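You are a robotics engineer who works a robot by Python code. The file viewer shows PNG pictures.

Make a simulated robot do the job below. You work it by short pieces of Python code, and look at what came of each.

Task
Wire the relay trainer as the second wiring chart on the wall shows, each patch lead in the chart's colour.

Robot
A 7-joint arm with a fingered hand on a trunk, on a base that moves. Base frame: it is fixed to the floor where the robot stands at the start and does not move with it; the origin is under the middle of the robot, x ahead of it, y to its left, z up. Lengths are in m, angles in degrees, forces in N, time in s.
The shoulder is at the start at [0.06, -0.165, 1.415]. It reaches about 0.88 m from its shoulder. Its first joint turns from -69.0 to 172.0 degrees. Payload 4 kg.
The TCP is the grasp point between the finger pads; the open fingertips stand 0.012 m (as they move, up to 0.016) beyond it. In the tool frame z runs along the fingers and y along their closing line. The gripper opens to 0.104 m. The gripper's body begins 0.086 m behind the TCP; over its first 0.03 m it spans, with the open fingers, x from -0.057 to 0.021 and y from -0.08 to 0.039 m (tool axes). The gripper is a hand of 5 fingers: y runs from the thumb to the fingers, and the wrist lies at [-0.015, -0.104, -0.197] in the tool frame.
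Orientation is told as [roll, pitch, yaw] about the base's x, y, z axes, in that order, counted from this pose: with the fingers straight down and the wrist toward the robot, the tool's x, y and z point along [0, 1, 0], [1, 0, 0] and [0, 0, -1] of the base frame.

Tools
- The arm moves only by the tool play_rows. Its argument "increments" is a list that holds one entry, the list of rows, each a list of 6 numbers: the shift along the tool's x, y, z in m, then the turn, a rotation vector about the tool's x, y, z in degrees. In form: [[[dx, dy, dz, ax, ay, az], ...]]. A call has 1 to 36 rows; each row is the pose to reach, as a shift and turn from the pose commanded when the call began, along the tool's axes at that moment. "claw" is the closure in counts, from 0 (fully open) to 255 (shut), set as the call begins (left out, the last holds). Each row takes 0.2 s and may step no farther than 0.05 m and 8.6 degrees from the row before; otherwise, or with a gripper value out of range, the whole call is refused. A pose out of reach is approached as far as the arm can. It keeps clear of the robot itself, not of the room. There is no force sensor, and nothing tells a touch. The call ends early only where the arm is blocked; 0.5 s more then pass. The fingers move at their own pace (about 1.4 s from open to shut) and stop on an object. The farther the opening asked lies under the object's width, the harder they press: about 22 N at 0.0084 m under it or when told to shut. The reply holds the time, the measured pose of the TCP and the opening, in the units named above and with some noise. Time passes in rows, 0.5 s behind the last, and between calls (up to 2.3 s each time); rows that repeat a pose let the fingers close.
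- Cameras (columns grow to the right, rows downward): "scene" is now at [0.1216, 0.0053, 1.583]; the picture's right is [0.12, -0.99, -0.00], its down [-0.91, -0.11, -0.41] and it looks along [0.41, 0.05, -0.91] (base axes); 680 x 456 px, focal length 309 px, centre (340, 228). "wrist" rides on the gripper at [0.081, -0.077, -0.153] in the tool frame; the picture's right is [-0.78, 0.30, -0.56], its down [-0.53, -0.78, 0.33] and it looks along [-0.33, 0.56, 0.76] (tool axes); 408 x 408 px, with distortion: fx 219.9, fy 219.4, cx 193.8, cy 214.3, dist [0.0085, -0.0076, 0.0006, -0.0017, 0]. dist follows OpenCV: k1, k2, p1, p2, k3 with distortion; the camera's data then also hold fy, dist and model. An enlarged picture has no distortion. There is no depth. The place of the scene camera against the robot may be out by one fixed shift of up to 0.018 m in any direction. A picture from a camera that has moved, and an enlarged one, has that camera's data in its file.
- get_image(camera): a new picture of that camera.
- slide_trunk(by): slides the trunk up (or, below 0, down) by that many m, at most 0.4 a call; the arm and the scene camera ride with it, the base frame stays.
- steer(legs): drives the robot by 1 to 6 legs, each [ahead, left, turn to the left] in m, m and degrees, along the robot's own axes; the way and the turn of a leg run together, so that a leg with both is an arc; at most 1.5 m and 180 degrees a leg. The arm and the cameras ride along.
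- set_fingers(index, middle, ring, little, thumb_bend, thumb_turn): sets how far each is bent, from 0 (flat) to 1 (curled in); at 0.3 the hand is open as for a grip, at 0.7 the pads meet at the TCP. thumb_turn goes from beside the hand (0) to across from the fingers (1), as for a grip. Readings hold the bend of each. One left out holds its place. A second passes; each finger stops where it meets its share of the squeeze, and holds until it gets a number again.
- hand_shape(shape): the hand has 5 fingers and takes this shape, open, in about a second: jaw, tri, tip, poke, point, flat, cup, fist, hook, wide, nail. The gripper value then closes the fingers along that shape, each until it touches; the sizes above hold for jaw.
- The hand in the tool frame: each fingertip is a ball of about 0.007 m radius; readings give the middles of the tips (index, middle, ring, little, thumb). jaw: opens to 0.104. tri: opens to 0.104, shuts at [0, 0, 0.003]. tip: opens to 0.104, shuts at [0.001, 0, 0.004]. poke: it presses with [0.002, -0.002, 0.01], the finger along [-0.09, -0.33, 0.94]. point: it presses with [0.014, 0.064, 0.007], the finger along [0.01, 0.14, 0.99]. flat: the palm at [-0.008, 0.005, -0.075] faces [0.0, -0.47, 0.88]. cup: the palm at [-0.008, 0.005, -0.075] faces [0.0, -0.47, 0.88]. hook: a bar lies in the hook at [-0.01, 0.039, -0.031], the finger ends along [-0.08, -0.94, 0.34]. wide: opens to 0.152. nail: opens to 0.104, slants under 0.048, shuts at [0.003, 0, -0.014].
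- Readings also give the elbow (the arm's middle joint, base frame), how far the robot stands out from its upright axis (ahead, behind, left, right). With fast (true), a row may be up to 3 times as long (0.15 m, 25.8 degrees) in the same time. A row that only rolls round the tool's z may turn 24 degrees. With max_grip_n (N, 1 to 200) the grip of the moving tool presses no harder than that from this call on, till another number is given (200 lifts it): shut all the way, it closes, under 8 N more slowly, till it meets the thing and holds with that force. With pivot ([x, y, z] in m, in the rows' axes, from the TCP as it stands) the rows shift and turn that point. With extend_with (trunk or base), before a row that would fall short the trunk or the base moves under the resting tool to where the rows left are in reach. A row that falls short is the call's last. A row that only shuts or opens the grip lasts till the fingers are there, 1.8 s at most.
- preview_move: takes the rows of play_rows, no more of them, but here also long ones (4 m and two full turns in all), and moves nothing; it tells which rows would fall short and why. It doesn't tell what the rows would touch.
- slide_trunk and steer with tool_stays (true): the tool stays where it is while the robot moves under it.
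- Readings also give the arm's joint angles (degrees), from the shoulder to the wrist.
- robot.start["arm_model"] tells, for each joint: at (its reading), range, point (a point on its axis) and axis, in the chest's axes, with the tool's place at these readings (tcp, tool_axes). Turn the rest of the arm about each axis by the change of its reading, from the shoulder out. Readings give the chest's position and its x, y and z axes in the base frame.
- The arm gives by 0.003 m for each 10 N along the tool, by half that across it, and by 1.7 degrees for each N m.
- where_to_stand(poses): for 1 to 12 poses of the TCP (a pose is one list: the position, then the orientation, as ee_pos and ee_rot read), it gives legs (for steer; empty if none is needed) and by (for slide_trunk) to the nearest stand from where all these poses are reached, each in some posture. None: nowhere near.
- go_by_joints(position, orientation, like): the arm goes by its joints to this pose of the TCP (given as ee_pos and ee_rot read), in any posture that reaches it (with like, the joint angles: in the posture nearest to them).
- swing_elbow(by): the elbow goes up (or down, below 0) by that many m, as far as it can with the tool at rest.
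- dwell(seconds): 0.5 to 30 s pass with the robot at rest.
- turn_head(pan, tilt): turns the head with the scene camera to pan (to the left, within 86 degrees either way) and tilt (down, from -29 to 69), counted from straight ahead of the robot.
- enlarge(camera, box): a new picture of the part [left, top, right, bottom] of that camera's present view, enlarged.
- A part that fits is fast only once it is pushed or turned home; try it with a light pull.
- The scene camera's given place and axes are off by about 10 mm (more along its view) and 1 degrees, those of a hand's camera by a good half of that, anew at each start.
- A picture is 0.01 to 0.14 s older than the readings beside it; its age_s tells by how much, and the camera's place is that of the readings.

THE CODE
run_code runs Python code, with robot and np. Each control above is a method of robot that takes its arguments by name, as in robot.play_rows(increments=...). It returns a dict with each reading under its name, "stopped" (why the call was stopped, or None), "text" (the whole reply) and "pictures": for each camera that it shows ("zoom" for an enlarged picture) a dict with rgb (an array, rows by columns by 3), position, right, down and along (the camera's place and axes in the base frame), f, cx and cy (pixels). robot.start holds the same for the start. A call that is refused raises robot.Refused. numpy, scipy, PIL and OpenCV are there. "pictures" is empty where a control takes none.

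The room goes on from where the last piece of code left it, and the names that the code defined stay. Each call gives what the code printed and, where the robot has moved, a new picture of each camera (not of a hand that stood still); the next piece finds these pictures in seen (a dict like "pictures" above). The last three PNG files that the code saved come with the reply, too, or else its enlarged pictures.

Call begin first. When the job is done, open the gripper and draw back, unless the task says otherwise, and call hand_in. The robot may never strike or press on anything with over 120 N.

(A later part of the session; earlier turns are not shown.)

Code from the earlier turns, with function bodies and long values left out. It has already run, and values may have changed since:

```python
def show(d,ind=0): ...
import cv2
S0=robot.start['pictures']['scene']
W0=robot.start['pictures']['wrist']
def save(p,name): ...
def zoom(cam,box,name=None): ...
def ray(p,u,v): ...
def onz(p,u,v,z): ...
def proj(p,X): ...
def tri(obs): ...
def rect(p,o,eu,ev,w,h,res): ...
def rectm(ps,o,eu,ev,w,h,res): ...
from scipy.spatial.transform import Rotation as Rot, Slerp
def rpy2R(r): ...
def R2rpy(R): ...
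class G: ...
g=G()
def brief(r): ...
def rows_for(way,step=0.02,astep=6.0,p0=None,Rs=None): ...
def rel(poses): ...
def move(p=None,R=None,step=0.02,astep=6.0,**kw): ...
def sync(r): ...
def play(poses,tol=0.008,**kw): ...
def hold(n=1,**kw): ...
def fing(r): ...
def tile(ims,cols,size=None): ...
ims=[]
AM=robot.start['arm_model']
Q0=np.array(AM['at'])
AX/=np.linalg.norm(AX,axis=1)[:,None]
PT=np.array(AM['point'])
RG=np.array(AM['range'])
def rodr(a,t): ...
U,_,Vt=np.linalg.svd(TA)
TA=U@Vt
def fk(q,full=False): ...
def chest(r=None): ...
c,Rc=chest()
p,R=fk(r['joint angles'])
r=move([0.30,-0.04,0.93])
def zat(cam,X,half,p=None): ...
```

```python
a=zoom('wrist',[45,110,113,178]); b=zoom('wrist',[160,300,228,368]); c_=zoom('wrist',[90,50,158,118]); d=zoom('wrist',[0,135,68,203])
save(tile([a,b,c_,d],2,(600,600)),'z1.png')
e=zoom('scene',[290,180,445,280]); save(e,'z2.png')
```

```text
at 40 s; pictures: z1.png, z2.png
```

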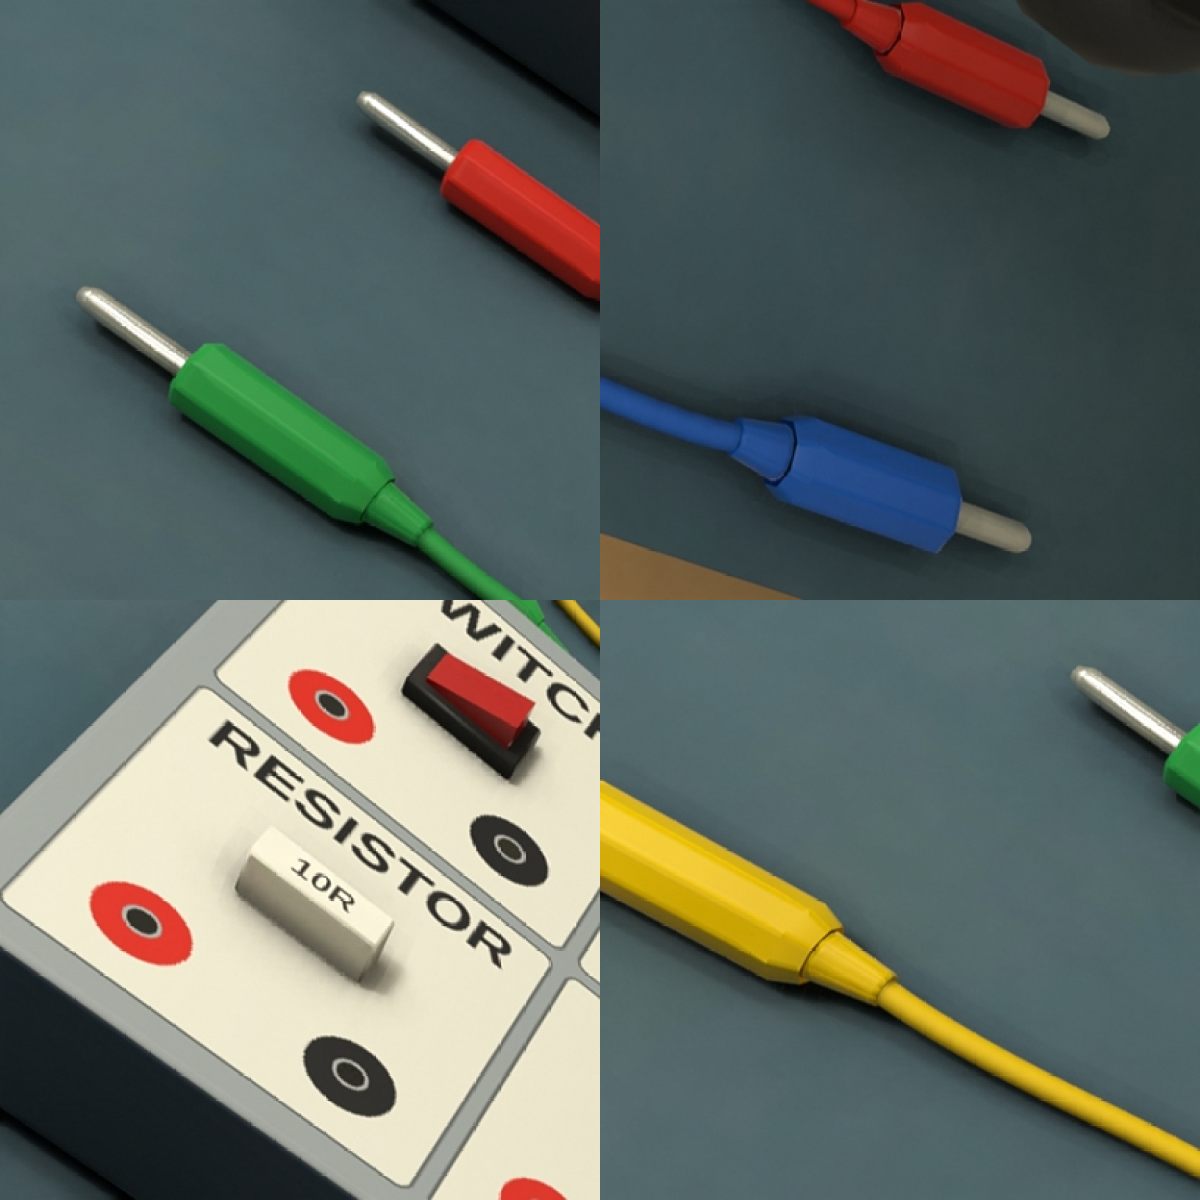

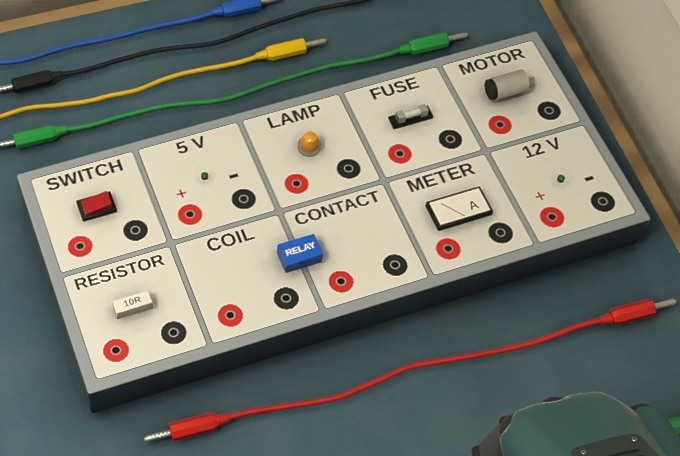

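```python
ZP=0.815
e=zoom('scene',[290,180,445,280])
pts=[(80,246),(135,230),(190,214),(244,199),(296,184),(348,169),(399,154),(450,139),(500,125),(548,110),
     (116,350),(173,332),(230,315),(286,298),(341,281),(395,265),(448,249),(500,232),(552,217),(602,201)]
SK=np.array([onz(e,u,v,ZP) for u,v in pts]); print(SK)
def detect(p,SKp,res=0.0003,half=0.022):
    out={}
    H,Wd=p['rgb'].shape[:2]
    n=int(2*half/res)
    for k,X in enumerate(SKp):
        if (X-p['position'])@p['along']<0.05: continue
        u,v=proj(p,X)
        if not(8<u<Wd-8 and 8<v<H-8): continue
        o=X+np.array([half,half,0])
        im=rect(p,o,[0,-1,0],[-1,0,0],n,n,res).astype(float)
        R_,G_,B_=im[...,0],im[...,1],im[...,2]
        wl=np.percentile(G_,85)
        if wl<90: continue
        m=(G_<0.60*wl).astype(np.uint8)
        cs,_=cv2.findContours(m,cv2.RETR_EXTERNAL,cv2.CHAIN_APPROX_NONE)
        best=None
        for cn in cs:
            A=cv2.contourArea(cn)*res*res
            if not 1.2e-4<A<2.9e-4: continue
            q=cn[:,0,:].astype(float)
            if q.min()<=0 or q.max()>=n-1: continue
            M=cv2.moments(cn); cx,cy=M['m10']/M['m00'],M['m01']/M['m00']
            rr=np.hypot(q[:,0]-cx,q[:,1]-cy)
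            if rr.std()/rr.mean()>0.045: continue
            mk=np.zeros_like(m); cv2.drawContours(mk,[cn],-1,1,-1)
            red=(R_[mk>0].mean()/max(G_[mk>0].mean(),1))>1.5
            if red!=(k%2==0): continue
            d=np.hypot(cx-n/2,cy-n/2)
            if best is None or d<best[0]: best=(d,cx,cy,rr.mean()*res)
        if best:
            Xd=o+np.array([-best[2]*res,-best[1]*res,0])
            out[k]=(proj(p,Xd),Xd,best[3])
    return out
d=detect(e,SK); print(len(d),[round(v[2],4) for v in d.values()])
OBS=[]
def look_panel(cam,SKp):
    p=robot.get_image(camera=cam); rd=p; p=p['pictures'][cam]
    uv=proj(p,SKp); H,Wd=p['rgb'].shape[:2]
    lo=np.clip(uv.min(0)-14,0,[Wd,H]); hi=np.clip(uv.max(0)+14,0,[Wd,H])
    boxes=[]
    if cam=='wrist':
        for ids in ([0,1,2,10,11,12],[3,4,5,6,13,14,15,16],[7,8,9,17,18,19]):
            lo=np.clip(uv[ids].min(0)-18,0,[Wd,H]); hi=np.clip(uv[ids].max(0)+18,0,[Wd,H])
            if (hi-lo).min()>20: boxes.append([int(lo[0]),int(lo[1]),int(hi[0]),int(hi[1])])
    else: boxes=[[int(lo[0]),int(lo[1]),int(hi[0]),int(hi[1])]]
    res=[]
    for b in boxes:
        z=zoom(cam,b); res.append(z)
    return p,res
def collect(cam):
    p,zs=look_panel(cam,SK)
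    n=0
    for z in zs:
        d=detect(z,SK); n+=len(d)
        if d: OBS.append(dict(cam=cam,p={k:v for k,v in z.items()},d=d,vid=g.vid,r=g.r))
    g.vid+=1
    print(cam,'n',n, 'mean off',np.mean([v[1]-SK[k] for o in OBS if o['vid']==g.vid-1 for k,v in o['d'].items()],0) if n else None)
g.vid=0
collect('scene'); collect('wrist')
for i in range(4):
    p=robot.get_image(camera='wrist'); print({k:v for k,v in p.items() if k not in('pictures',)}, p['pictures']['wrist']['position'],p['pictures']['wrist']['along'])
for i in range(4): brief(hold())
```

```text
[[ 0.6055  0.1461  0.815 ]
 [ 0.6081  0.1077  0.815 ]
 [ 0.6107  0.0689  0.815 ]
 [ 0.6128  0.0303  0.815 ]
 [ 0.6153 -0.0074  0.815 ]
 [ 0.6178 -0.0457  0.815 ]
 [ 0.6205 -0.0839  0.815 ]
 [ 0.6233 -0.1225  0.815 ]
 [ 0.6255 -0.1608  0.815 ]
 [ 0.6289 -0.1985  0.815 ]
 [ 0.5239  0.1399  0.815 ]
 [ 0.5269  0.1017  0.815 ]
 [ 0.5292  0.0631  0.815 ]
 [ 0.5318  0.0245  0.815 ]
 [ 0.5345 -0.014   0.815 ]
 [ 0.5368 -0.0522  0.815 ]
 [ 0.5392 -0.0902  0.815 ]
 [ 0.5426 -0.1285  0.815 ]
 [ 0.5446 -0.1668  0.815 ]
 [ 0.5477 -0.2045  0.815 ]]
20 [np.float64(0.0079), np.float64(0.0079), np.float64(0.0079), np.float64(0.0079), np.float64(0.0079), np.float64(0.0079), np.float64(0.0079), np.float64(0.0079), np.float64(0.0079), np.float64(0.0079), np.float64(0.0079), np.float64(0.0079), np.float64(0.0079), np.float64(0.008), np.float64(0.0079), np.float64(0.0079), np.float64(0.0079), np.float64(0.0079), np.float64(0.0079), np.float64(0.0079)]
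scene n 20 mean off [ 0.0002 -0.      0.    ]
wrist n 13 mean off [ 0.0058 -0.0066  0.    ]
{'stopped': None, 'text': 'taken', 'taken': ''} [0.2237 0.0401 1.0832] [ 0.557  -0.3325 -0.7611]
{'stopped': None, 'text': 'taken', 'taken': ''} [0.2237 0.0401 1.0832] [ 0.557  -0.3325 -0.7611]
{'stopped': None, 'text': 'taken', 'taken': ''} [0.2237 0.0401 1.0832] [ 0.557  -0.3325 -0.7611]
{'stopped': None, 'text': 'taken', 'taken': ''} [0.2237 0.0401 1.0832] [ 0.557  -0.3325 -0.7611]
t 40.4 pos [0.3019, -0.0404, 0.9298] rot [0.0, 0.0, -0.1] w 0.0247 q [-38.0, 18.6, 7.9, 127.1, 15.6, -52.7, 6.4] elb [-0.1229, -0.0743, 1.1487] stop None
t 41.0 pos [0.3026, -0.041, 0.9297] rot [0.0, 0.0, -0.1] w 0.0247 q [-37.7, 18.6, 7.8, 127.0, 15.6, -52.8, 6.4] elb [-0.1241, -0.0723, 1.1492] stop None
t 41.3 pos [0.3025, -0.0411, 0.9298] rot [0.0, -0.1, -0.1] w 0.0247 q [-37.8, 18.6, 7.8, 127.0, 15.6, -52.8, 6.4] elb [-0.1241, -0.0723, 1.1492] stop None
t 41.6 pos [0.3025, -0.0411, 0.9298] rot [0.0, 0.0, -0.1] w 0.0247 q [-37.8, 18.6, 7.8, 127.0, 15.6, -52.8, 6.4] elb [-0.1241, -0.0723, 1.1492] stop None
at 42 s; pictures: scene, wrist, 061_zoom.png, 062_zoom.png, 063_zoom.png
```

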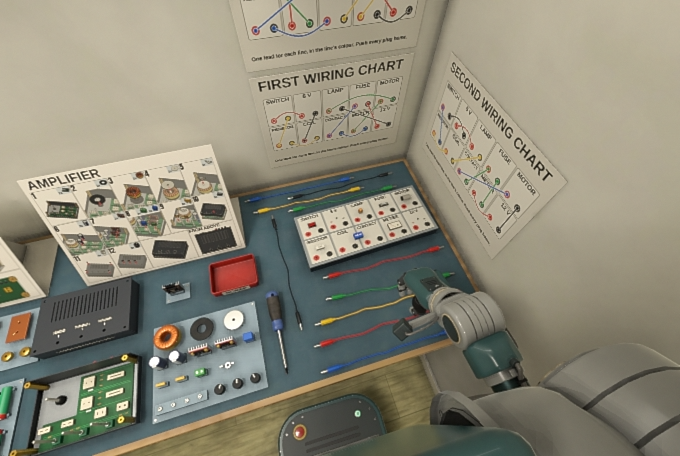

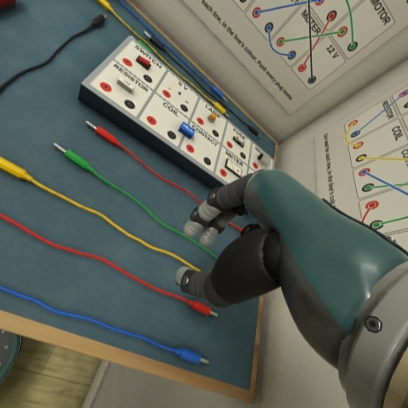

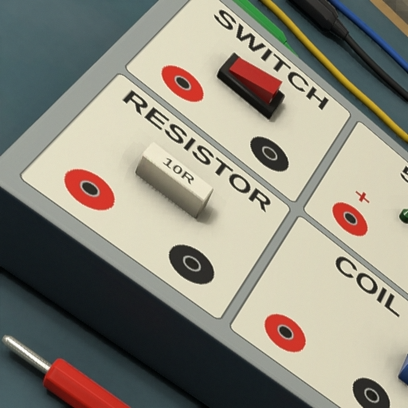

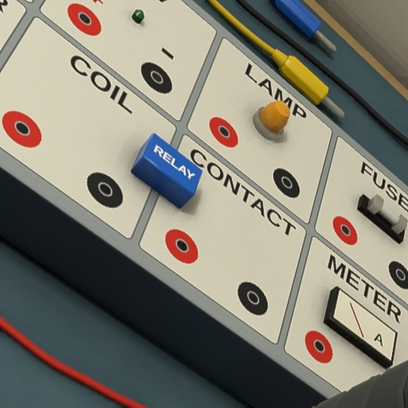

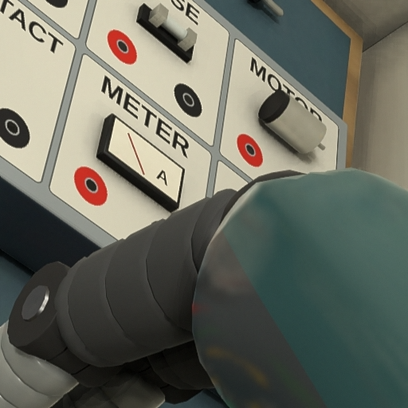

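```python
def blank(): save(np.zeros((8,8,3),np.uint8),'b.png')
def ik(p,R,q0,it=60,qpref=None,marg=3):
    q=np.array(q0,float)
    for k in range(it):
        pc,Rc_,P,A=fk(q,True)
        e=np.r_[p-pc,0.3*Rot.from_matrix(R@Rc_.T).as_rotvec()]
        J=np.vstack([np.cross(A,pc-P).T,0.3*A.T])
        if np.linalg.norm(e)<2e-4 and (qpref is None or k>15): return q,True
        Ji=J.T@np.linalg.inv(J@J.T+1e-4*np.eye(6))
        dq=np.degrees(Ji@e)
        if qpref is not None and k<it-10: dq+=(np.eye(7)-Ji@J)@(0.2*(qpref-q))
        m=np.abs(dq).max()
        if m>20: dq*=20/m
        q=np.clip(q+dq,RG[:,0]+marg,RG[:,1]-marg)
    return q,np.linalg.norm(e)<1e-3
def Rpick(az,th):
    # az: azimuth (deg) in which the pin points, plug horizontal; th: angle between plug axis and tool z
    a=np.array([np.cos(np.radians(az)),np.sin(np.radians(az)),0]); dn=np.array([0,0,-1.]); t=np.radians(th)
    z=a*np.cos(t)+dn*np.sin(t); x=a*np.sin(t)-dn*np.cos(t)
    return np.stack([x,np.cross(z,x),z],1)
def Rins(hz,th):
    # hz: azimuth in which the fingers point, plug vertical
    h=np.array([np.cos(np.radians(hz)),np.sin(np.radians(hz)),0]); dn=np.array([0,0,-1.]); t=np.radians(th)
    z=h*np.sin(t)+dn*np.cos(t); x=-h*np.cos(t)+dn*np.sin(t)
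    return np.stack([x,np.cross(z,x),z],1)
print(R2rpy(Rpick(90,50)),R2rpy(Rins(-90,50)),R2rpy(Rins(-50,50)))
qn=np.array([0,30,0,100,0,-40,0.])
def tryik(p,R,ch,seeds=None):
    for s in (seeds or [qn,[20,60,-40,90,0,40,0],[20,60,0,90,90,40,-90],[20,60,0,90,-90,-40,90],[20,60,0,90,-90,40,90],[20,60,0,90,90,-40,-90]]):
        q,ok=ik(np.array(p)-ch,R,s,qpref=qn)
        if ok: return q
    return None
for ch in (np.array([0.0,0.2,1.3]),np.array([0.1,0.25,1.3])):
    print('chest',ch)
    for nm,p,R in [('pickL near',[0.27,0.12,0.79],Rpick(90,50)),('pickL far',[0.78,0.22,0.79],Rpick(90,50)),('pickR',[0.44,-0.18,0.79],Rpick(-90,50)),('pick to robot',[0.40,-0.1,0.79],Rpick(180,50)),('pick away',[0.45,0.2,0.79],Rpick(0,50)),
        ('T9 -90',[0.63,-0.2,0.84],Rins(-90,50)),('T9 -50',[0.63,-0.2,0.84],Rins(-50,50)),('B0 -90',[0.52,0.14,0.84],Rins(-90,50)),('B0 -50',[0.52,0.14,0.84],Rins(-50,50)),('B0 0',[0.52,0.14,0.84],Rins(0,50))]:
        q=tryik(p,R,ch)
        print(nm,None if q is None else (np.round(q),ch+fk(q,True)[2][3],ch+fk(q,True)[2][5]))
blank()
```

```text
[40.  0. -0.] [-50.   0.   0.] [-50.   0.  40.]
chest [0.  0.2 1.3]
pickL near (array([-38.,  33., -14., 115.,  49., -22.,  15.]), array([-0.1008, -0.1416,  1.0602]), array([ 0.1656, -0.0181,  0.9316]))
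pickL far None
pickR (array([  60.,   31., -107.,   51., -104.,  100.,   42.]), array([ 0.3177, -0.1217,  1.1435]), array([ 0.5445, -0.0418,  0.9315]))
pick to robot (array([ 49.,  35., -77.,  28., -64.,  99.,  87.]), array([ 0.2825, -0.142 ,  1.1145]), array([ 0.5382, -0.2045,  0.9315]))
pick away (array([ -7., -17., -28.,  83., -70., -78., 141.]), array([0.0379, 0.1442, 0.9774]), array([0.3117, 0.3045, 0.9315]))
T9 -90 (array([ 23.,  19., -12.,  67., -31., -54.,   5.]), array([ 0.2067, -0.0679,  1.0112]), array([ 0.5254, -0.0585,  0.9783]))
T9 -50 (array([ 17.,  44., -28.,  75.,  13., -22., -23.]), array([ 0.1524, -0.1915,  1.0658]), array([ 0.459 , -0.1587,  0.9783]))
B0 -90 (array([ 13.,  -8., -34.,  78., -58., -84.,  19.]), array([0.1523, 0.0984, 0.9777]), array([0.4155, 0.2814, 0.9783]))
B0 -50 (array([  0.,   7., -32., 100., -36., -52., -12.]), array([0.0795, 0.0085, 0.9614]), array([0.349 , 0.1812, 0.9783]))
B0 0 (array([ 28.,  46., -67., 101.,  19., -16., -34.]), array([ 0.1835, -0.1955,  1.0847]), array([0.3784, 0.0356, 0.9783]))
chest [0.1  0.25 1.3 ]
pickL near (array([-54.,  50., -17., 116.,  36.,   3.,  34.]), array([-0.0095, -0.1682,  1.1542]), array([ 0.1656, -0.018 ,  0.9316]))
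pickL far (array([ 35.,  -3.,   9.,  40.,  44., -45., -18.]), array([0.3722, 0.1006, 1.0334]), array([0.6756, 0.0818, 0.9316]))
pickR (array([  13.,   -2.,   27.,   75.,  -57., -106.,  163.]), array([0.2565, 0.0928, 0.9734]), array([ 0.5445, -0.0417,  0.9314]))
pick to robot (array([ 35.,  55., -69.,  55., -65.,  92.,  90.]), array([ 0.2887, -0.1785,  1.131 ]), array([ 0.5382, -0.2045,  0.9315]))
pick away (array([-26., -10., -29., 100., -74., -74., 142.]), array([0.033 , 0.1585, 0.9926]), array([0.3117, 0.3045, 0.9315]))
T9 -90 (array([  5.,  26.,  -4.,  87., -25., -54.,   2.]), array([ 0.2055, -0.0603,  0.9969]), array([ 0.5255, -0.0585,  0.9783]))
T9 -50 (array([ -5.,  55., -17.,  88.,   7., -17., -10.]), array([ 0.1637, -0.1872,  1.0996]), array([ 0.459 , -0.1586,  0.9782]))
B0 -90 (array([ -6.,  -2., -33., 100., -62., -83.,  14.]), array([0.1444, 0.1114, 0.9608]), array([0.4156, 0.2814, 0.9783]))
B0 -50 (array([-18.,  14., -29., 116., -40., -49., -11.]), array([0.0758, 0.0137, 0.9789]), array([0.3491, 0.1812, 0.9783]))
B0 0 (array([  6.,  58., -54., 114.,   3., -12., -25.]), array([ 0.1912, -0.1906,  1.1067]), array([0.3784, 0.0356, 0.9783]))
at 42 s; pictures: b.png
```

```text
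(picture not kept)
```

```python
r=robot.hand_shape(shape='tip'); hold(2,claw=190)
move([0.44,0.0,0.97])
collect('wrist')
r=robot.slide_trunk(by=-0.10,tool_stays=True); brief(r); g.r=r
collect('scene')
r=robot.steer(legs=[[0.07,0.02,0]],tool_stays=True); brief(r); g.r=r; print(r['robot x, y, heading'],r['chest position'])
r=hold(2); brief(r)
collect('scene');collect('wrist')
for p,R in [([0.52,0.0,0.95],[25,0,0]),([0.56,0.03,0.93],Rpick(90,50)),([0.55,-0.08,0.93],Rpick(90,50))]:
    r=move(p,R); brief(r); collect('wrist')
collect('scene')
blank()
```

```text
wrist n 11 mean off [-0.0032 -0.0092  0.    ]
t 49.5 pos [0.4394, -0.003, 0.9704] rot [0.0, 0.0, -0.1] w 0.0247 q [-1.4, 18.2, 0.8, 129.9, 14.6, -90.1, 11.0] elb [0.0709, -0.0691, 0.9916] stop None
scene n 9 mean off [ 0.0008 -0.0017  0.    ]
t 51.8 pos [0.4418, -0.0023, 0.9701] rot [0.0, 0.0, -0.1] w 0.0247 q [-15.6, 19.9, 8.6, 140.1, 18.9, -87.4, 9.8] elb [0.0665, -0.0597, 1.0014] stop None
[0.0736, 0.224, -0.1] [0.0716, 0.2178, 1.3172]
t 52.3 pos [0.442, -0.0019, 0.97] rot [0.0, 0.0, -0.1] w 0.0247 q [-15.6, 19.9, 8.6, 140.1, 18.8, -87.4, 9.9] elb [0.0665, -0.0597, 1.0014] stop None
scene n 11 mean off [-0.0008 -0.0024  0.    ]
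wrist n 12 mean off [-0.0038 -0.0091  0.    ]
t 53.9 pos [0.5231, -0.0019, 0.9512] rot [25.2, 0.1, -0.2] w 0.0247 q [-4.2, 18.3, 16.8, 117.6, 45.2, -80.3, 6.2] elb [0.1276, -0.0543, 0.9926] stop None
wrist n 12 mean off [-0.0094 -0.0045  0.    ]
t 55.0 pos [0.5624, 0.0269, 0.9295] rot [40.2, 0.1, 0.2] w 0.0247 q [1.1, 14.4, 17.0, 103.8, 55.4, -75.7, 2.3] elb [0.1584, -0.0322, 0.989] stop None
wrist n 7 mean off [-0.0113 -0.0042  0.    ]
t 56.7 pos [0.5523, -0.0832, 0.9292] rot [40.1, -0.1, 0.0] w 0.0247 q [2.2, 23.3, 26.2, 93.0, 66.7, -79.7, -7.7] elb [0.1609, -0.0922, 1.0074] stop None
wrist n 17 mean off [-0.009   0.0023  0.    ]
scene n 18 mean off [-0.0009 -0.0023  0.    ]
at 57 s; pictures: scene, wrist, b.png
```

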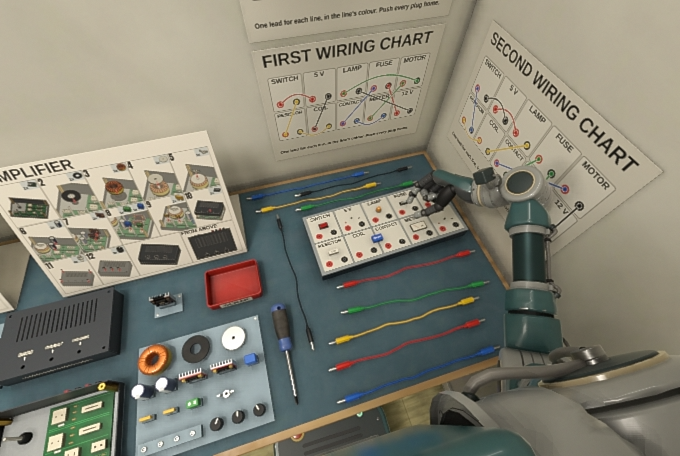

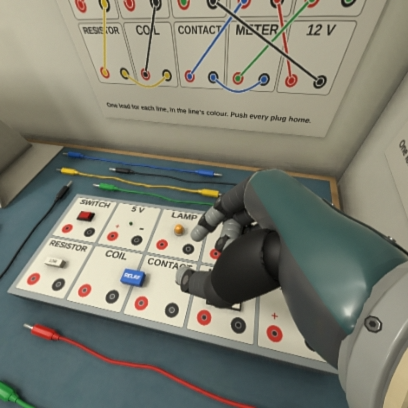

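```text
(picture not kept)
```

```python
sync(g.r)
for p,R in [([0.55,0.0,0.94],Rpick(90,50)),([0.55,-0.02,0.95],[0,0,0]),([0.56,-0.02,0.92],[-30,0,0]),([0.57,-0.08,0.90],Rins(-90,50)),([0.57,-0.08,0.90],Rins(-60,50)),([0.58,0.04,0.90],Rins(-60,45)),([0.58,0.06,0.91],Rins(-30,45)),([0.58,0.10,0.91],Rins(-5,40))]:
    r=move(p,R); brief(r); collect('wrist')
collect('scene')
blank()
```

```text
t 58.8 pos [0.5497, 0.0011, 0.9419] rot [40.1, -0.1, 0.0] w 0.0247 q [-0.1, 16.6, 20.4, 105.2, 58.6, -78.1, 1.8] elb [0.1499, -0.047, 0.9907] stop None
wrist n 12 mean off [-0.0091 -0.0007  0.    ]
t 60.7 pos [0.5501, -0.0192, 0.9506] rot [-0.2, 0.2, -0.1] w 0.0247 q [2.3, 22.6, 2.0, 119.8, 19.6, -84.1, 9.3] elb [0.1636, -0.0751, 1.0067] stop None
wrist n 9 mean off [-0.0096 -0.0094  0.    ]
t 62.1 pos [0.5591, -0.0184, 0.9213] rot [-30.0, 0.4, -0.2] w 0.0247 q [5.4, 21.5, -18.8, 115.0, -15.5, -85.9, 10.7] elb [0.1795, -0.0655, 1.0005] stop None
wrist n 1 mean off [-0.007  -0.0112  0.    ]
t 63.3 pos [0.5702, -0.0797, 0.9001] rot [-50.0, 0.5, 0.0] w 0.0247 q [5.9, 25.4, -24.8, 105.2, -30.8, -81.5, 10.8] elb [0.1823, -0.0822, 1.0085] stop None
wrist n 0 mean off None
t 64.8 pos [0.5684, -0.0785, 0.9024] rot [-50.0, 0.1, 30.1] w 0.0247 q [-3.4, 43.6, -24.9, 113.8, -15.5, -55.1, 3.8] elb [0.134, -0.1726, 1.0629] stop None
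wrist n 2 mean off [ 0.0061 -0.0086  0.    ]
t 66.6 pos [0.5787, 0.0426, 0.902] rot [-44.8, 0.2, 30.0] w 0.0247 q [5.2, 28.5, -34.1, 113.6, -19.2, -67.6, 0.2] elb [0.1744, -0.0954, 1.0151] stop None
wrist n 1 mean off [ 0.0084 -0.0118  0.    ]
t 68.0 pos [0.5797, 0.0616, 0.9114] rot [-44.9, 0.3, 60.1] w 0.0247 q [8.6, 46.5, -39.7, 116.8, 5.1, -44.1, -14.7] elb [0.1845, -0.182, 1.0805] stop None
wrist n 5 mean off [ 0.0071 -0.0037  0.    ]
t 69.3 pos [0.58, 0.1024, 0.9118] rot [-39.8, 0.1, 84.8] w 0.0247 q [30.0, 56.2, -60.9, 111.3, 43.2, -28.0, -42.1] elb [0.2443, -0.2144, 1.1453] stop None
wrist n 16 mean off [ 0.0036 -0.0003  0.    ]
scene n 5 mean off [-0.0012 -0.0023  0.    ]
at 69 s; pictures: scene, wrist, b.png
```

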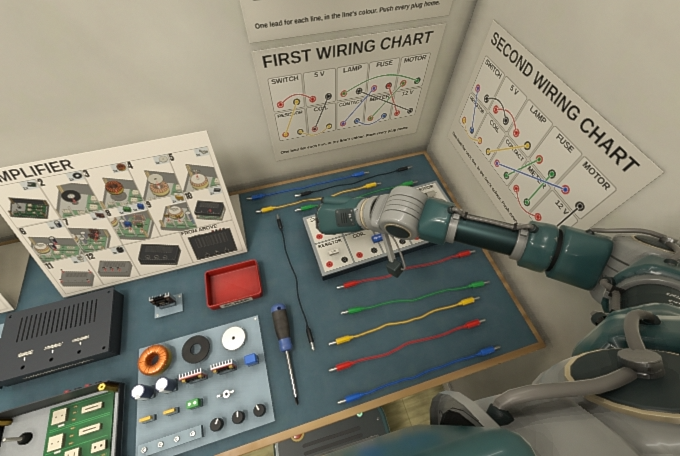

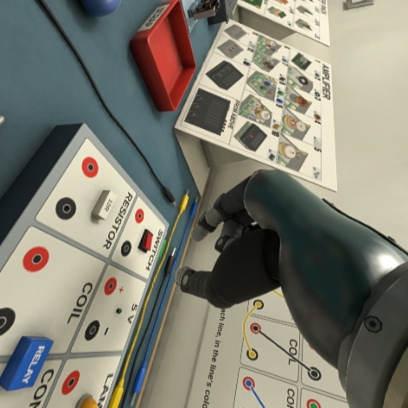

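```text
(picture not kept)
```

```python
r=move([0.56,0.04,0.92],Rins(-70,45)); brief(r)
from scipy.optimize import least_squares
def corr(p,c):
    Rm=np.stack([p['right'],p['down'],p['along']],1); U,_,Vt=np.linalg.svd(Rm); Rm=U@Vt
    q=dict(p); q['position']=np.array(p['position'])+Rm@c[3:6]+(c[6:9] if len(c)>6 else 0)
    Rn=Rm@Rot.from_rotvec(c[:3]).as_matrix()
    q['right'],q['down'],q['along']=Rn.T
    return q
def grid(a):
    x,y,z,yaw,d1,d2,dr=a
    ey=np.array([-np.sin(yaw),np.cos(yaw),0]); ex=np.array([np.cos(yaw),np.sin(yaw),0])
    return np.array([np.array([x,y,z])-ey*((k%10//2)*d1+(k%2)*d2)-ex*dr*(k//10) for k in range(20)])
def resid(x,det=False):
    Sg=grid(x[:7]); out=[]; per={}
    for o in OBS:
        c=x[7:13] if o['cam']=='wrist' else x[13:22]
        q=corr(o['p'],c)
        for k,v in o['d'].items():
            dist=np.linalg.norm(Sg[k]-q['position'])
            e=(proj(q,Sg[k])-v[0])/q['f']*dist*1000
            out.append(e); per.setdefault((o['vid'],o['cam']),[]).append(e)
    if det: return per
    return np.r_[np.ravel(out),x[7:10]/0.012,x[10:13]/0.007,x[13:16]/0.02,x[16:19]/0.01,x[19:22]/0.01]
x0=np.r_[SK[0],0.066,0.077,0.0385,0.081,np.zeros(15)]
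sol=least_squares(resid,x0,x_scale=0.01,loss='soft_l1'); X=sol.x
print(X[:7],np.degrees(X[3])); print('wrist',np.degrees(X[7:10]),X[10:13]); print('scene',np.degrees(X[13:16]),X[16:22])
for k,v in resid(X,True).items(): print(k,len(v),np.mean(v,0).round(2),np.std(v,0).round(2))
blank()
```

```text
t 72.1 pos [0.5592, 0.0417, 0.9216] rot [-44.9, 0.2, 20.0] w 0.0247 q [6.7, 25.9, -36.3, 116.3, -24.7, -80.2, 5.6] elb [0.1821, -0.0808, 1.0114] stop None
[0.586  0.1369 0.8348 0.0715 0.0763 0.0381 0.0802] 4.097193592662244
wrist [-0.2596  0.4212  0.1397] [-0.0013  0.0004 -0.0059]
scene [-0.0232  0.9748 -0.3107] [-0.0013  0.0015 -0.0061 -0.0038  0.0023  0.0039]
(0, 'scene') 20 [-0.02 -0.04] [0.08 0.03]
(1, 'wrist') 13 [ 0.35 -0.08] [0.13 0.11]
(2, 'wrist') 11 [-0.69  0.62] [0.13 0.08]
(3, 'scene') 9 [0.08 0.15] [0.05 0.05]
(4, 'scene') 11 [-0.06  0.06] [0.05 0.05]
(5, 'wrist') 12 [0.14 0.35] [0.4  0.26]
(6, 'wrist') 12 [ 0.53 -0.91] [0.09 0.15]
(7, 'wrist') 7 [-0.25 -2.24] [0.44 0.34]
(8, 'wrist') 17 [-0.38  0.3 ] [0.11 0.08]
(9, 'scene') 18 [ 0.04 -0.05] [0.03 0.05]
(10, 'wrist') 12 [0.26 0.49] [0.05 0.14]
(11, 'wrist') 9 [ 0.01 -0.21] [0.13 0.09]
(12, 'wrist') 1 [ 0.99 -0.57] [0. 0.]
(14, 'wrist') 2 [-0.92 -0.85] [0.16 0.28]
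(15, 'wrist') 1 [0.65 0.16] [0. 0.]
(16, 'wrist') 5 [ 0.75 -0.18] [0.07 0.13]
(17, 'wrist') 16 [-0.21  0.09] [0.23 0.37]
(18, 'scene') 5 [-0.07 -0.05] [0.03 0.02]
at 72 s; pictures: scene, wrist, b.png
```

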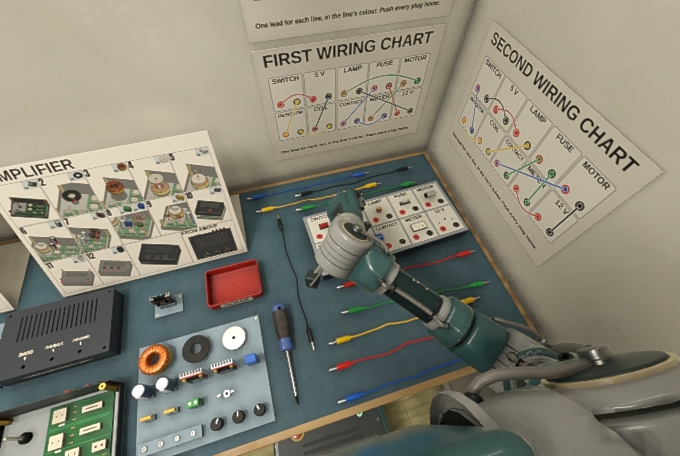

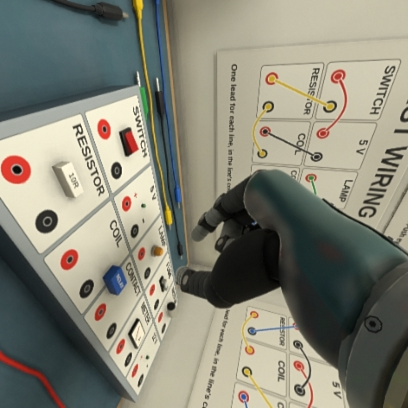

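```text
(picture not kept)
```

```python
g.X=X; SK=grid(X[:7]); ZP=X[2]
def fix(p,cam): 
    q=corr(p,g.X[7:13] if cam=='wrist' else g.X[13:22]); q['cam']=cam; return q
def pic(cam): return fix(robot.get_image(camera=cam)['pictures'][cam],cam)
def zm(cam,box): return fix(zoom(cam,box),cam)
def zat(cam,Xp,half,p=None):
    p=p or pic(cam)
    u,v=proj(p,np.array(Xp,float))
    H,Wd=p['rgb'].shape[:2]
    hx=half*Wd/H
    u=np.clip(u,hx,Wd-hx); v=np.clip(v,half,H-half)
    return zm(cam,[int(round(u-hx)),int(round(v-half)),int(round(u+hx)),int(round(v+half))])
def detect2(z,cam):
    # detection with the corrected camera; pixels are the same
    return detect(fix(z,cam),SK,half=0.016)
def collect(cam):
    p,zs=look_panel(cam,SK); n=0
    for z in zs:
        d=detect2(z,cam); n+=len(d)
        if d: OBS.append(dict(cam=cam,p={k:v for k,v in z.items()},d=d,vid=g.vid,r=g.r))
    g.vid+=1
    print(cam,'n',n, 'mean off',np.mean([v[1]-SK[k] for o in OBS if o['vid']==g.vid-1 for k,v in o['d'].items()],0) if n else None)
r=robot.steer(legs=[[0,0.08,0]],tool_stays=True); sync(r); brief(r); print(r['robot x, y, heading'])
r=move([0.45,0.02,0.96],[10,0,0]); brief(r); brief(hold(3)); brief(hold(3)); collect('wrist')
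Wc=pic('wrist')
r=move([0.42,-0.04,0.93],Rpick(90,55)); brief(r); brief(hold(3)); collect('wrist')
r=robot.turn_head(pan=-28,tilt=56); hold(2)
collect('scene')
Sc=pic('scene')
S0c=fix(S0,'scene'); W0c=fix(W0,'wrist')
print(tri([(S0c,444,139),(W0c,231,105)]))
print(tri([(S0c,439,242),(W0c,191,184)]))
print(tri([(S0c,416,323),(W0c,112,268)]))
print(tri([(S0c,511,225),(W0c,345,147)]))
print(tri([(S0c,451,339),(W0c,164,317)]))
blank()
```

```text
t 74.5 pos [0.5605, 0.0414, 0.9202] rot [-44.9, 0.3, 20.2] w 0.0247 q [2.6, 37.2, -28.7, 117.7, -15.8, -72.6, 7.0] elb [0.1595, -0.0594, 1.0425] stop None
[0.0738, 0.2997, 0.1]
t 77.6 pos [0.4497, 0.0217, 0.9612] rot [9.8, -0.2, -0.4] w 0.0247 q [-27.3, 44.4, 16.9, 130.7, 44.5, -64.4, 21.7] elb [0.0361, -0.1054, 1.0948] stop None
t 78.3 pos [0.4497, 0.0216, 0.9612] rot [9.8, -0.3, -0.4] w 0.0247 q [-27.3, 44.3, 17.0, 130.7, 44.5, -64.4, 21.7] elb [0.0361, -0.1054, 1.0948] stop None
t 79.0 pos [0.4497, 0.0216, 0.9612] rot [9.8, -0.3, -0.4] w 0.0247 q [-27.3, 44.3, 17.0, 130.7, 44.5, -64.4, 21.7] elb [0.0361, -0.1054, 1.0948] stop None
wrist n 11 mean off [-0.001   0.0006  0.    ]
t 80.6 pos [0.4188, -0.0375, 0.9304] rot [35.1, -0.3, 0.0] w 0.0247 q [-35.4, 41.0, 30.8, 108.3, 89.8, -57.5, -10.2] elb [0.0011, -0.0915, 1.1028] stop None
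t 81.3 pos [0.4192, -0.0378, 0.93] rot [35.0, -0.4, 0.1] w 0.0247 q [-35.3, 41.1, 30.7, 108.2, 89.7, -57.5, -10.1] elb [-0.0001, -0.0935, 1.1045] stop None
wrist n 11 mean off [-0.0009 -0.0004  0.    ]
scene n 17 mean off [ 0.0004 -0.001   0.    ]
(array([ 0.8196, -0.2591,  0.8041]), [0.0004, 0.0004])
(array([ 0.4542, -0.2361,  0.8116]), [0.0007, 0.0007])
(array([ 0.2307, -0.1727,  0.8309]), [0.0009, 0.0009])
(array([ 0.3905, -0.2876,  1.074 ]), [0.0001, 0.0001])
(array([ 0.1892, -0.2186,  0.9347]), [0.0022, 0.0022])
at 83 s; pictures: scene, wrist, b.png
```

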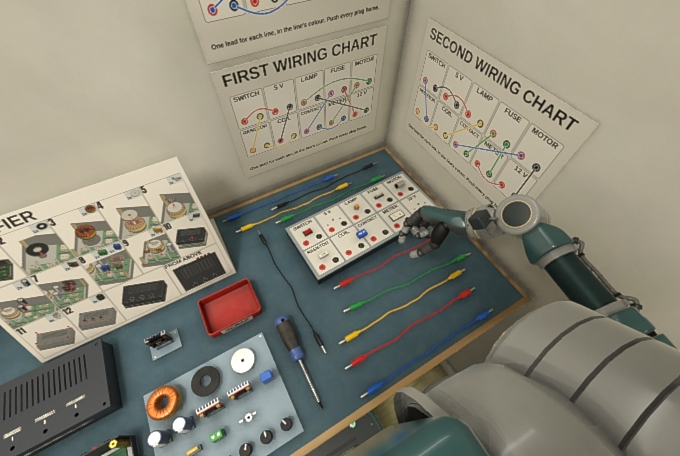

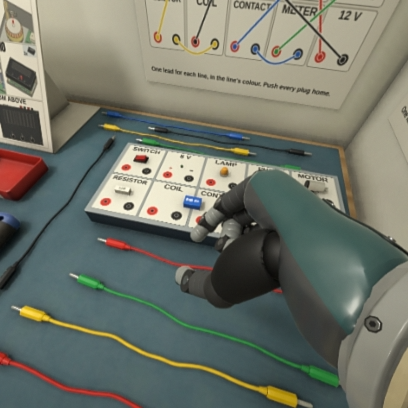

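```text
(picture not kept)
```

```python
sol=least_squares(resid,g.X,x_scale=0.01,loss='soft_l1',f_scale=0.5); X=sol.x; g.X=X; SK=grid(X[:7]); ZP=X[2]
print(X[:7],np.degrees(X[3])); print('wrist',np.degrees(X[7:10]),X[10:13]); print('scene',np.degrees(X[13:16]),X[16:22])
def tiles(cam,lo,hi,z,nx=2,ny=2,p=None):
    p=p or pic(cam); H,Wd=p['rgb'].shape[:2]
    out=[p]
    xs=np.linspace(lo[0],hi[0],nx+1); ys=np.linspace(lo[1],hi[1],ny+1)
    for i in range(nx):
        for j in range(ny):
            uv=proj(p,np.array([[x,y,z] for x in xs[i:i+2] for y in ys[j:j+2]]))
            a=np.clip(uv.min(0)-2,0,[Wd,H]); b=np.clip(uv.max(0)+2,0,[Wd,H])
            if (b-a).min()>10: out.append(zm(cam,[int(a[0]),int(a[1]),int(b[0]),int(b[1])]))
    return out
def ortho(ps,lo,hi,z,res=0.0006,gridstep=0.05):
    w=int((hi[1]-lo[1])/res); h=int((hi[0]-lo[0])/res)
    ps=sorted(ps,key=lambda p:p['f'])
    im=rectm(ps,[hi[0],hi[1],z],[0,-1,0],[-1,0,0],w,h,res)
    if gridstep:
        for x in np.arange(np.ceil(lo[0]/gridstep)*gridstep,hi[0],gridstep):
            v=int(round((hi[0]-x)/res)); cv2.line(im,(0,v),(10,v),(255,255,0),1); cv2.putText(im,'%.2f'%x,(12,v+4),0,0.4,(255,255,0),1)
            for y in np.arange(np.ceil(lo[1]/gridstep)*gridstep,hi[1],gridstep):
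                u=int(round((hi[1]-y)/res)); cv2.drawMarker(im,(u,v),(255,255,255),cv2.MARKER_CROSS,5,1)
        for y in np.arange(np.ceil(lo[1]/gridstep)*gridstep,hi[1],gridstep):
            u=int(round((hi[1]-y)/res)); cv2.line(im,(u,0),(u,10),(255,255,0),1); cv2.putText(im,'%.2f'%y,(u-15,22),0,0.4,(255,255,0),1)
    return im
lo,hi=[0.20,-0.32],[0.86,0.36]
ps=tiles('scene',lo,hi,0.806,3,3)
save(ortho(ps,lo,hi,0.806),'z1.png')
Pg=onz(pic('wrist'),85,280,0.806); print(Pg)
a=zat('wrist',Pg,34); b=zat('scene',Pg,30)
save(tile([a,b],2),'z2.png')
```

```text
[0.5862 0.1373 0.8343 0.0726 0.0764 0.0382 0.0803] 4.1568388132921035
wrist [-0.2861  0.4685  0.0712] [-0.0017 -0.     -0.0059]
scene [-0.0094  0.9987 -0.366 ] [ 0.0006  0.0037 -0.0101  0.0004  0.0039  0.0017]
[0.393  0.1071 0.806 ]
at 83 s; pictures: z1.png, z2.png
```

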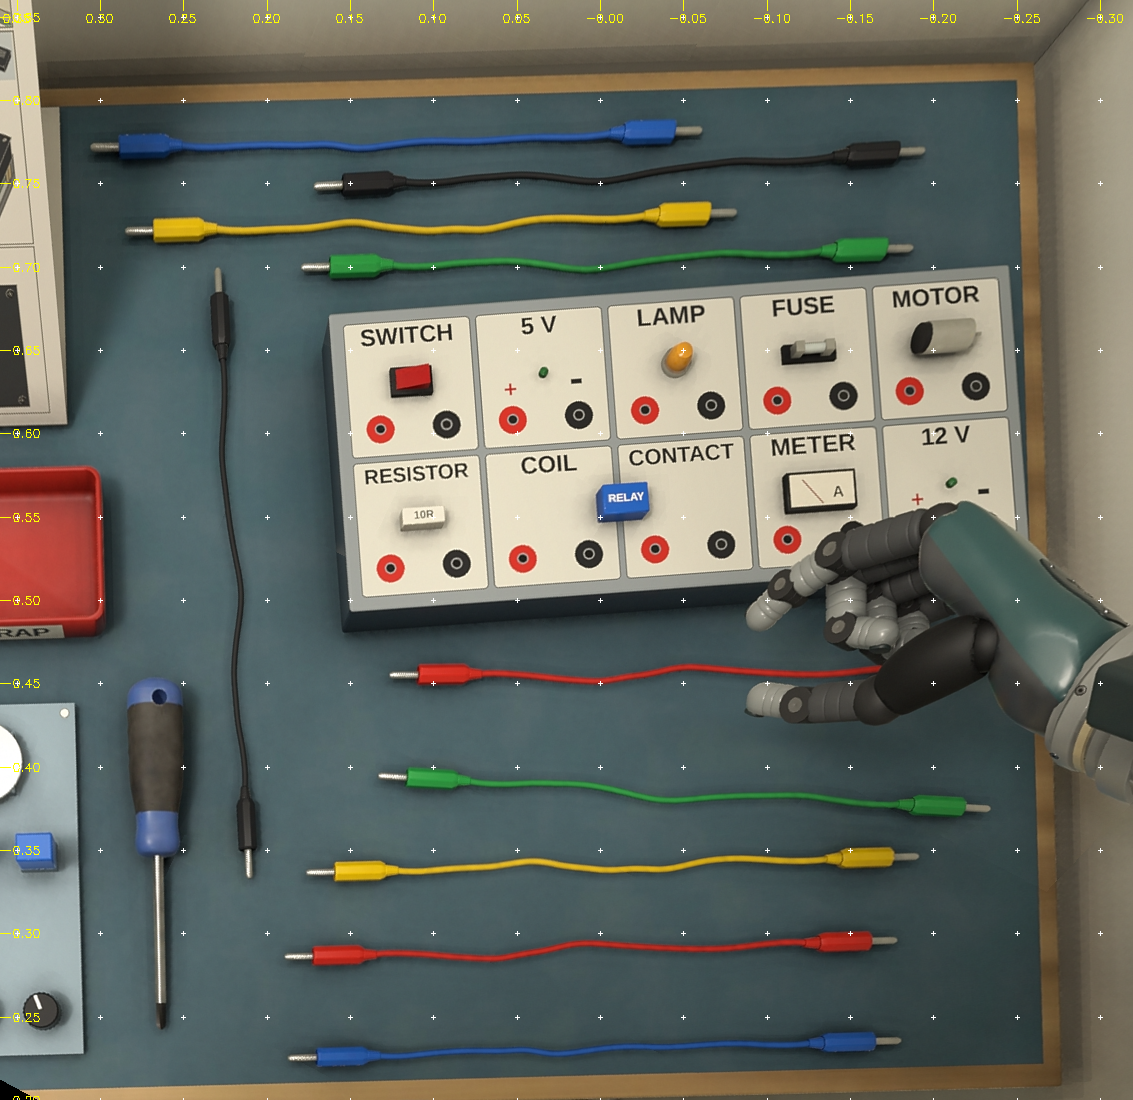

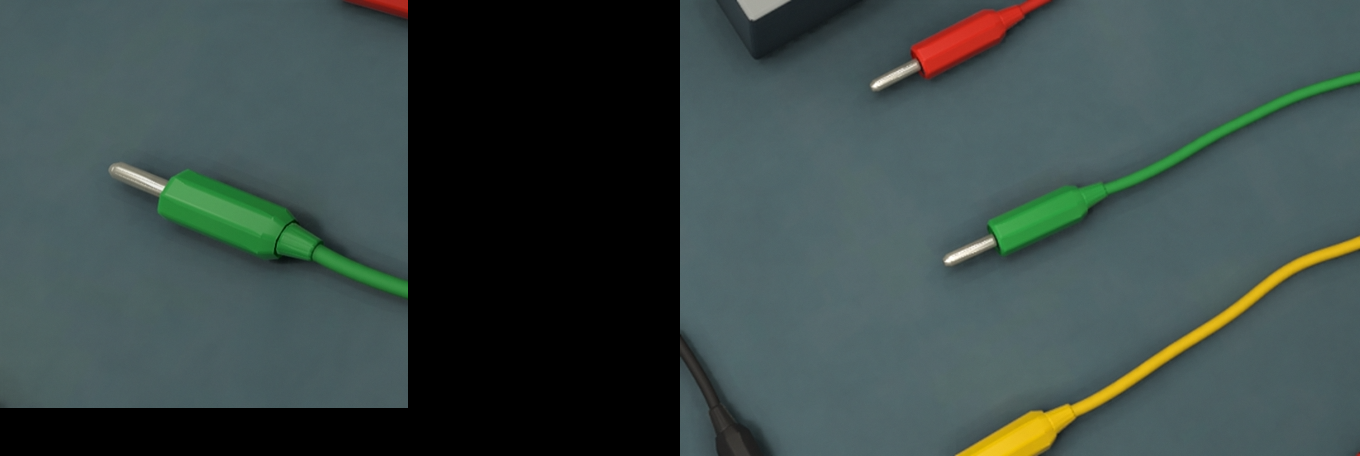

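```python
A1,e1=tri([(a,114,169),(b,268,261)]);A2,e2=tri([(a,317,253),(b,425,189)]);print(A1,e1,A2,e2,np.linalg.norm(A1-A2))
for uv in [(109,167),(165,189),(265,232),(284,239),(317,253)]: print(onz(a,*uv,A1[2]))
print(onz(a,189,170,A1[2]),onz(a,160,212,A1[2]))
# trainer bottom corner, panel corners
Sc=pic('scene')
z=zat('scene',[0.49,0.15,0.81],25); z2=zat('wrist',[0.49,0.15,0.81],34)
save(tile([z2,z],2),'z2.png')
```

```text
[0.3943 0.1318 0.8052] [0.0001, 0.0001] [0.3914 0.0776 0.8044] [0.0003, 0.0003] 0.05426446008011047
[0.3943 0.1331 0.8052]
[0.3936 0.1178 0.8052]
[0.3916 0.0907 0.8052]
[0.3915 0.0858 0.8052]
[0.3909 0.0772 0.8052]
[0.3991 0.1152 0.8052] [0.3886 0.1158 0.8052]
at 83 s; pictures: z2.png
```

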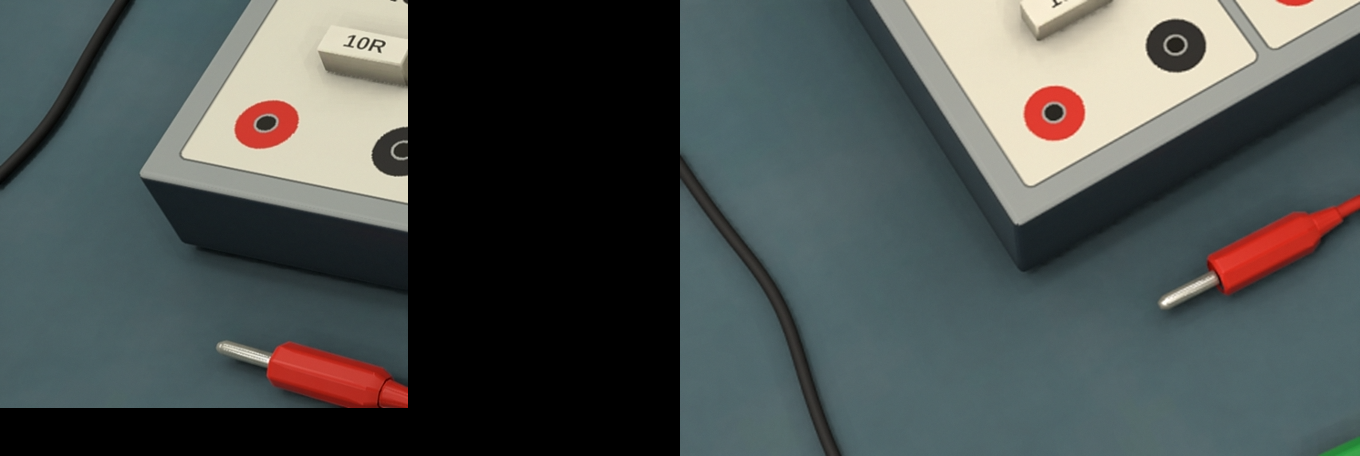

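```python
ZT=0.7995
def preview(way,step=0.05,astep=8):
    ps=rows_for(way,step,astep)
    if len(ps)>36: ps=[ps[int(i)] for i in np.linspace(0,len(ps)-1,36)]
    return robot.preview_move(increments=[rel(ps)])['text']
C=Sc['position']; P=np.array([0.50,0.16,1.12]); y=(C-P)/np.linalg.norm(C-P)
z=np.array([0.6,0.8,0]); z-=y*(y@z); z/=np.linalg.norm(z); Rv=np.stack([np.cross(y,z),y,z],1)
print(C,R2rpy(Rv),P+Rv@[-0.015,-0.104,-0.197])
way=[([0.47,0.08,1.02],Rpick(90,55)),(P,Rv)]
print(preview(way))
c,Rc=chest(); q=np.array(g.r['joint angles'])
for p,R in rows_for(way,0.05,15):
    q,ok=ik(Rc.T@(p-c),Rc.T@R,q); Pj=fk(q,True)[2]; print(ok,q.round(),(c+Rc@Pj[3]).round(2),(c+Rc@Pj[5]).round(2))
```

```text
[0.1936 0.2628 1.5066] [-104.2539  -50.1054  161.4506] [ 0.4766 -0.0374  1.0184]
every row is in reach
fingertips at the last pose, as now bent (base frame): [[0.489, 0.169, 1.136], [0.484, 0.116, 1.115], [0.492, 0.1, 1.122], [0.497, 0.089, 1.127], [0.514, 0.16, 1.105]]
True [-35.  43.  29. 114.  86. -57.  -2.] [ 0.01 -0.1   1.11] [ 0.33 -0.14  1.11]
True [-33.  45.  27. 119.  81. -56.   7.] [ 0.02 -0.11  1.11] [ 0.34 -0.11  1.13]
True [-29.  47.  23. 124.  76. -56.  17.] [ 0.04 -0.12  1.11] [ 0.35 -0.08  1.15]
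True [-24.  49.  19. 128.  71. -57.  27.] [ 0.06 -0.13  1.11] [ 0.37 -0.05  1.17]
True [-28.  44.  21. 129.  75. -48.  10.] [ 0.04 -0.11  1.1 ] [ 0.34 -0.04  1.16]
True [-31.  39.  22. 128.  86. -40. -12.] [ 0.02 -0.09  1.08] [ 0.33 -0.05  1.13]
True [-29.  33.  22. 126. 102. -39. -39.] [ 0.01 -0.05  1.06] [ 0.33 -0.05  1.11]
True [-25.  25.  22. 122. 114. -47. -62.] [ 0.02 -0.01  1.03] [ 0.33 -0.05  1.08]
True [-20.  18.  23. 116. 122. -57. -79.] [0.04 0.02 1.01] [ 0.35 -0.05  1.06]
True [-15.  15.  23. 111. 128. -67. -93.] [0.07 0.04 1.  ] [ 0.37 -0.05  1.04]
True [  -9.   13.   22.  105.  133.  -77. -104.] [0.1  0.06 0.99] [ 0.4  -0.05  1.02]
True [  -3.   12.   21.   98.  136.  -88. -114.] [0.14 0.06 0.98] [ 0.44 -0.04  1.02]
True [   4.   11.   19.   92.  138.  -98. -123.] [0.17 0.06 0.99] [ 0.48 -0.04  1.02]
at 83 s; pictures: scene, wrist
```

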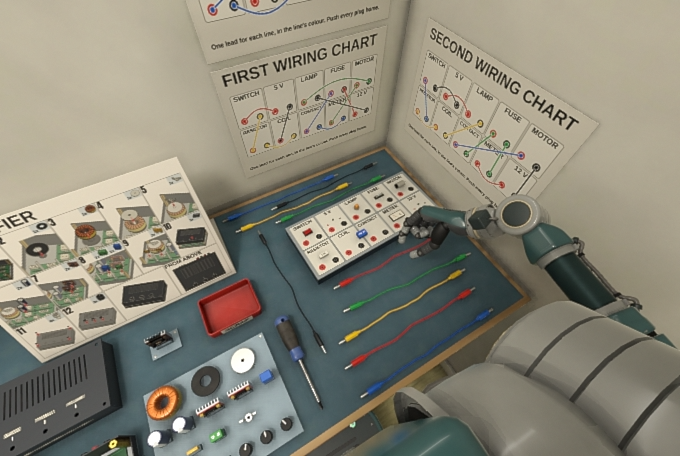

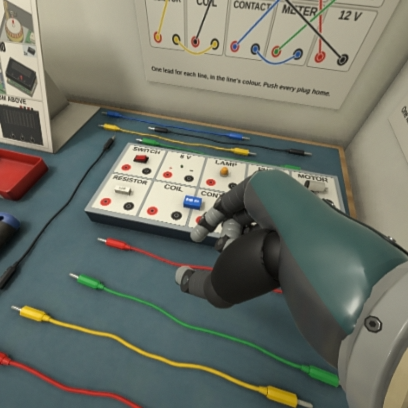

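```python
r=play(rows_for(way,0.025,7)); r=hold(3,claw=226); brief(r); fing(r)
def tool(r=None):
    r=r or g.r; return np.array(r['ee_pos']),rpy2R(r['ee_rot'])
p,R=tool()
z=zat('scene',p+R@[0,0,-0.06],70)
def toolview(z,p,R,y0=0.0,res=0.00025):
    im=rect(z,p+R@[-0.08,y0,-0.17],R[:,0],R[:,2],int(0.19/res),int(0.20/res),res)
    for x in np.arange(-0.08,0.111,0.01):
        for zz in np.arange(-0.17,0.031,0.01):
            cv2.drawMarker(im,(int((x+0.08)/res),int((zz+0.17)/res)),(255,255,0) if abs(x)<1e-6 or abs(zz)<1e-6 else (255,0,255),cv2.MARKER_CROSS,5,1)
    return im
im1=toolview(z,p,R,0.005)
r=robot.hand_shape(shape='nail'); r=hold(3,claw=226); fing(r)
z=zat('scene',p+R@[0,0,-0.06],70); im2=toolview(z,p,R,0.005)
r=robot.hand_shape(shape='tip'); r=hold(3,claw=226); fing(r)
save(tile([im1,im2],2),'z1.png')
```

```text
t 90.9 pos [0.4995, 0.1609, 1.1212] rot [-104.3, -50.0, 161.3] w 0.0139 q [3.6, 11.6, 17.9, 92.6, 138.2, -96.8, -123.4] elb [0.1717, 0.0642, 0.9854] stop None
tip w 0.0139 bend [0.65, 0.93, 0.95, 0.96, 0.65, 1.0] tips [[0.0007, 0.013, 0.0038], [-0.009, -0.0049, -0.0468], [-0.0243, -0.0069, -0.0548], [-0.0372, -0.0084, -0.062], [-0.0004, -0.0146, 0.0023]]
nail w 0.0116 bend [0.74, 0.93, 0.95, 0.96, 0.5, 1.0] tips [[0.0025, 0.0131, -0.014], [-0.0093, -0.0042, -0.0475], [-0.0253, -0.0077, -0.0558], [-0.0372, -0.0084, -0.062], [0.0031, -0.0143, -0.0152]]
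tip w 0.0117 bend [0.65, 0.93, 0.95, 0.96, 0.66, 1.0] tips [[0.0007, 0.0127, 0.0039], [-0.0081, -0.0035, -0.0478], [-0.0248, -0.0068, -0.0545], [-0.0363, -0.0073, -0.062], [0.0005, -0.0139, 0.0029]]
at 98 s; pictures: scene, wrist, z1.png
```

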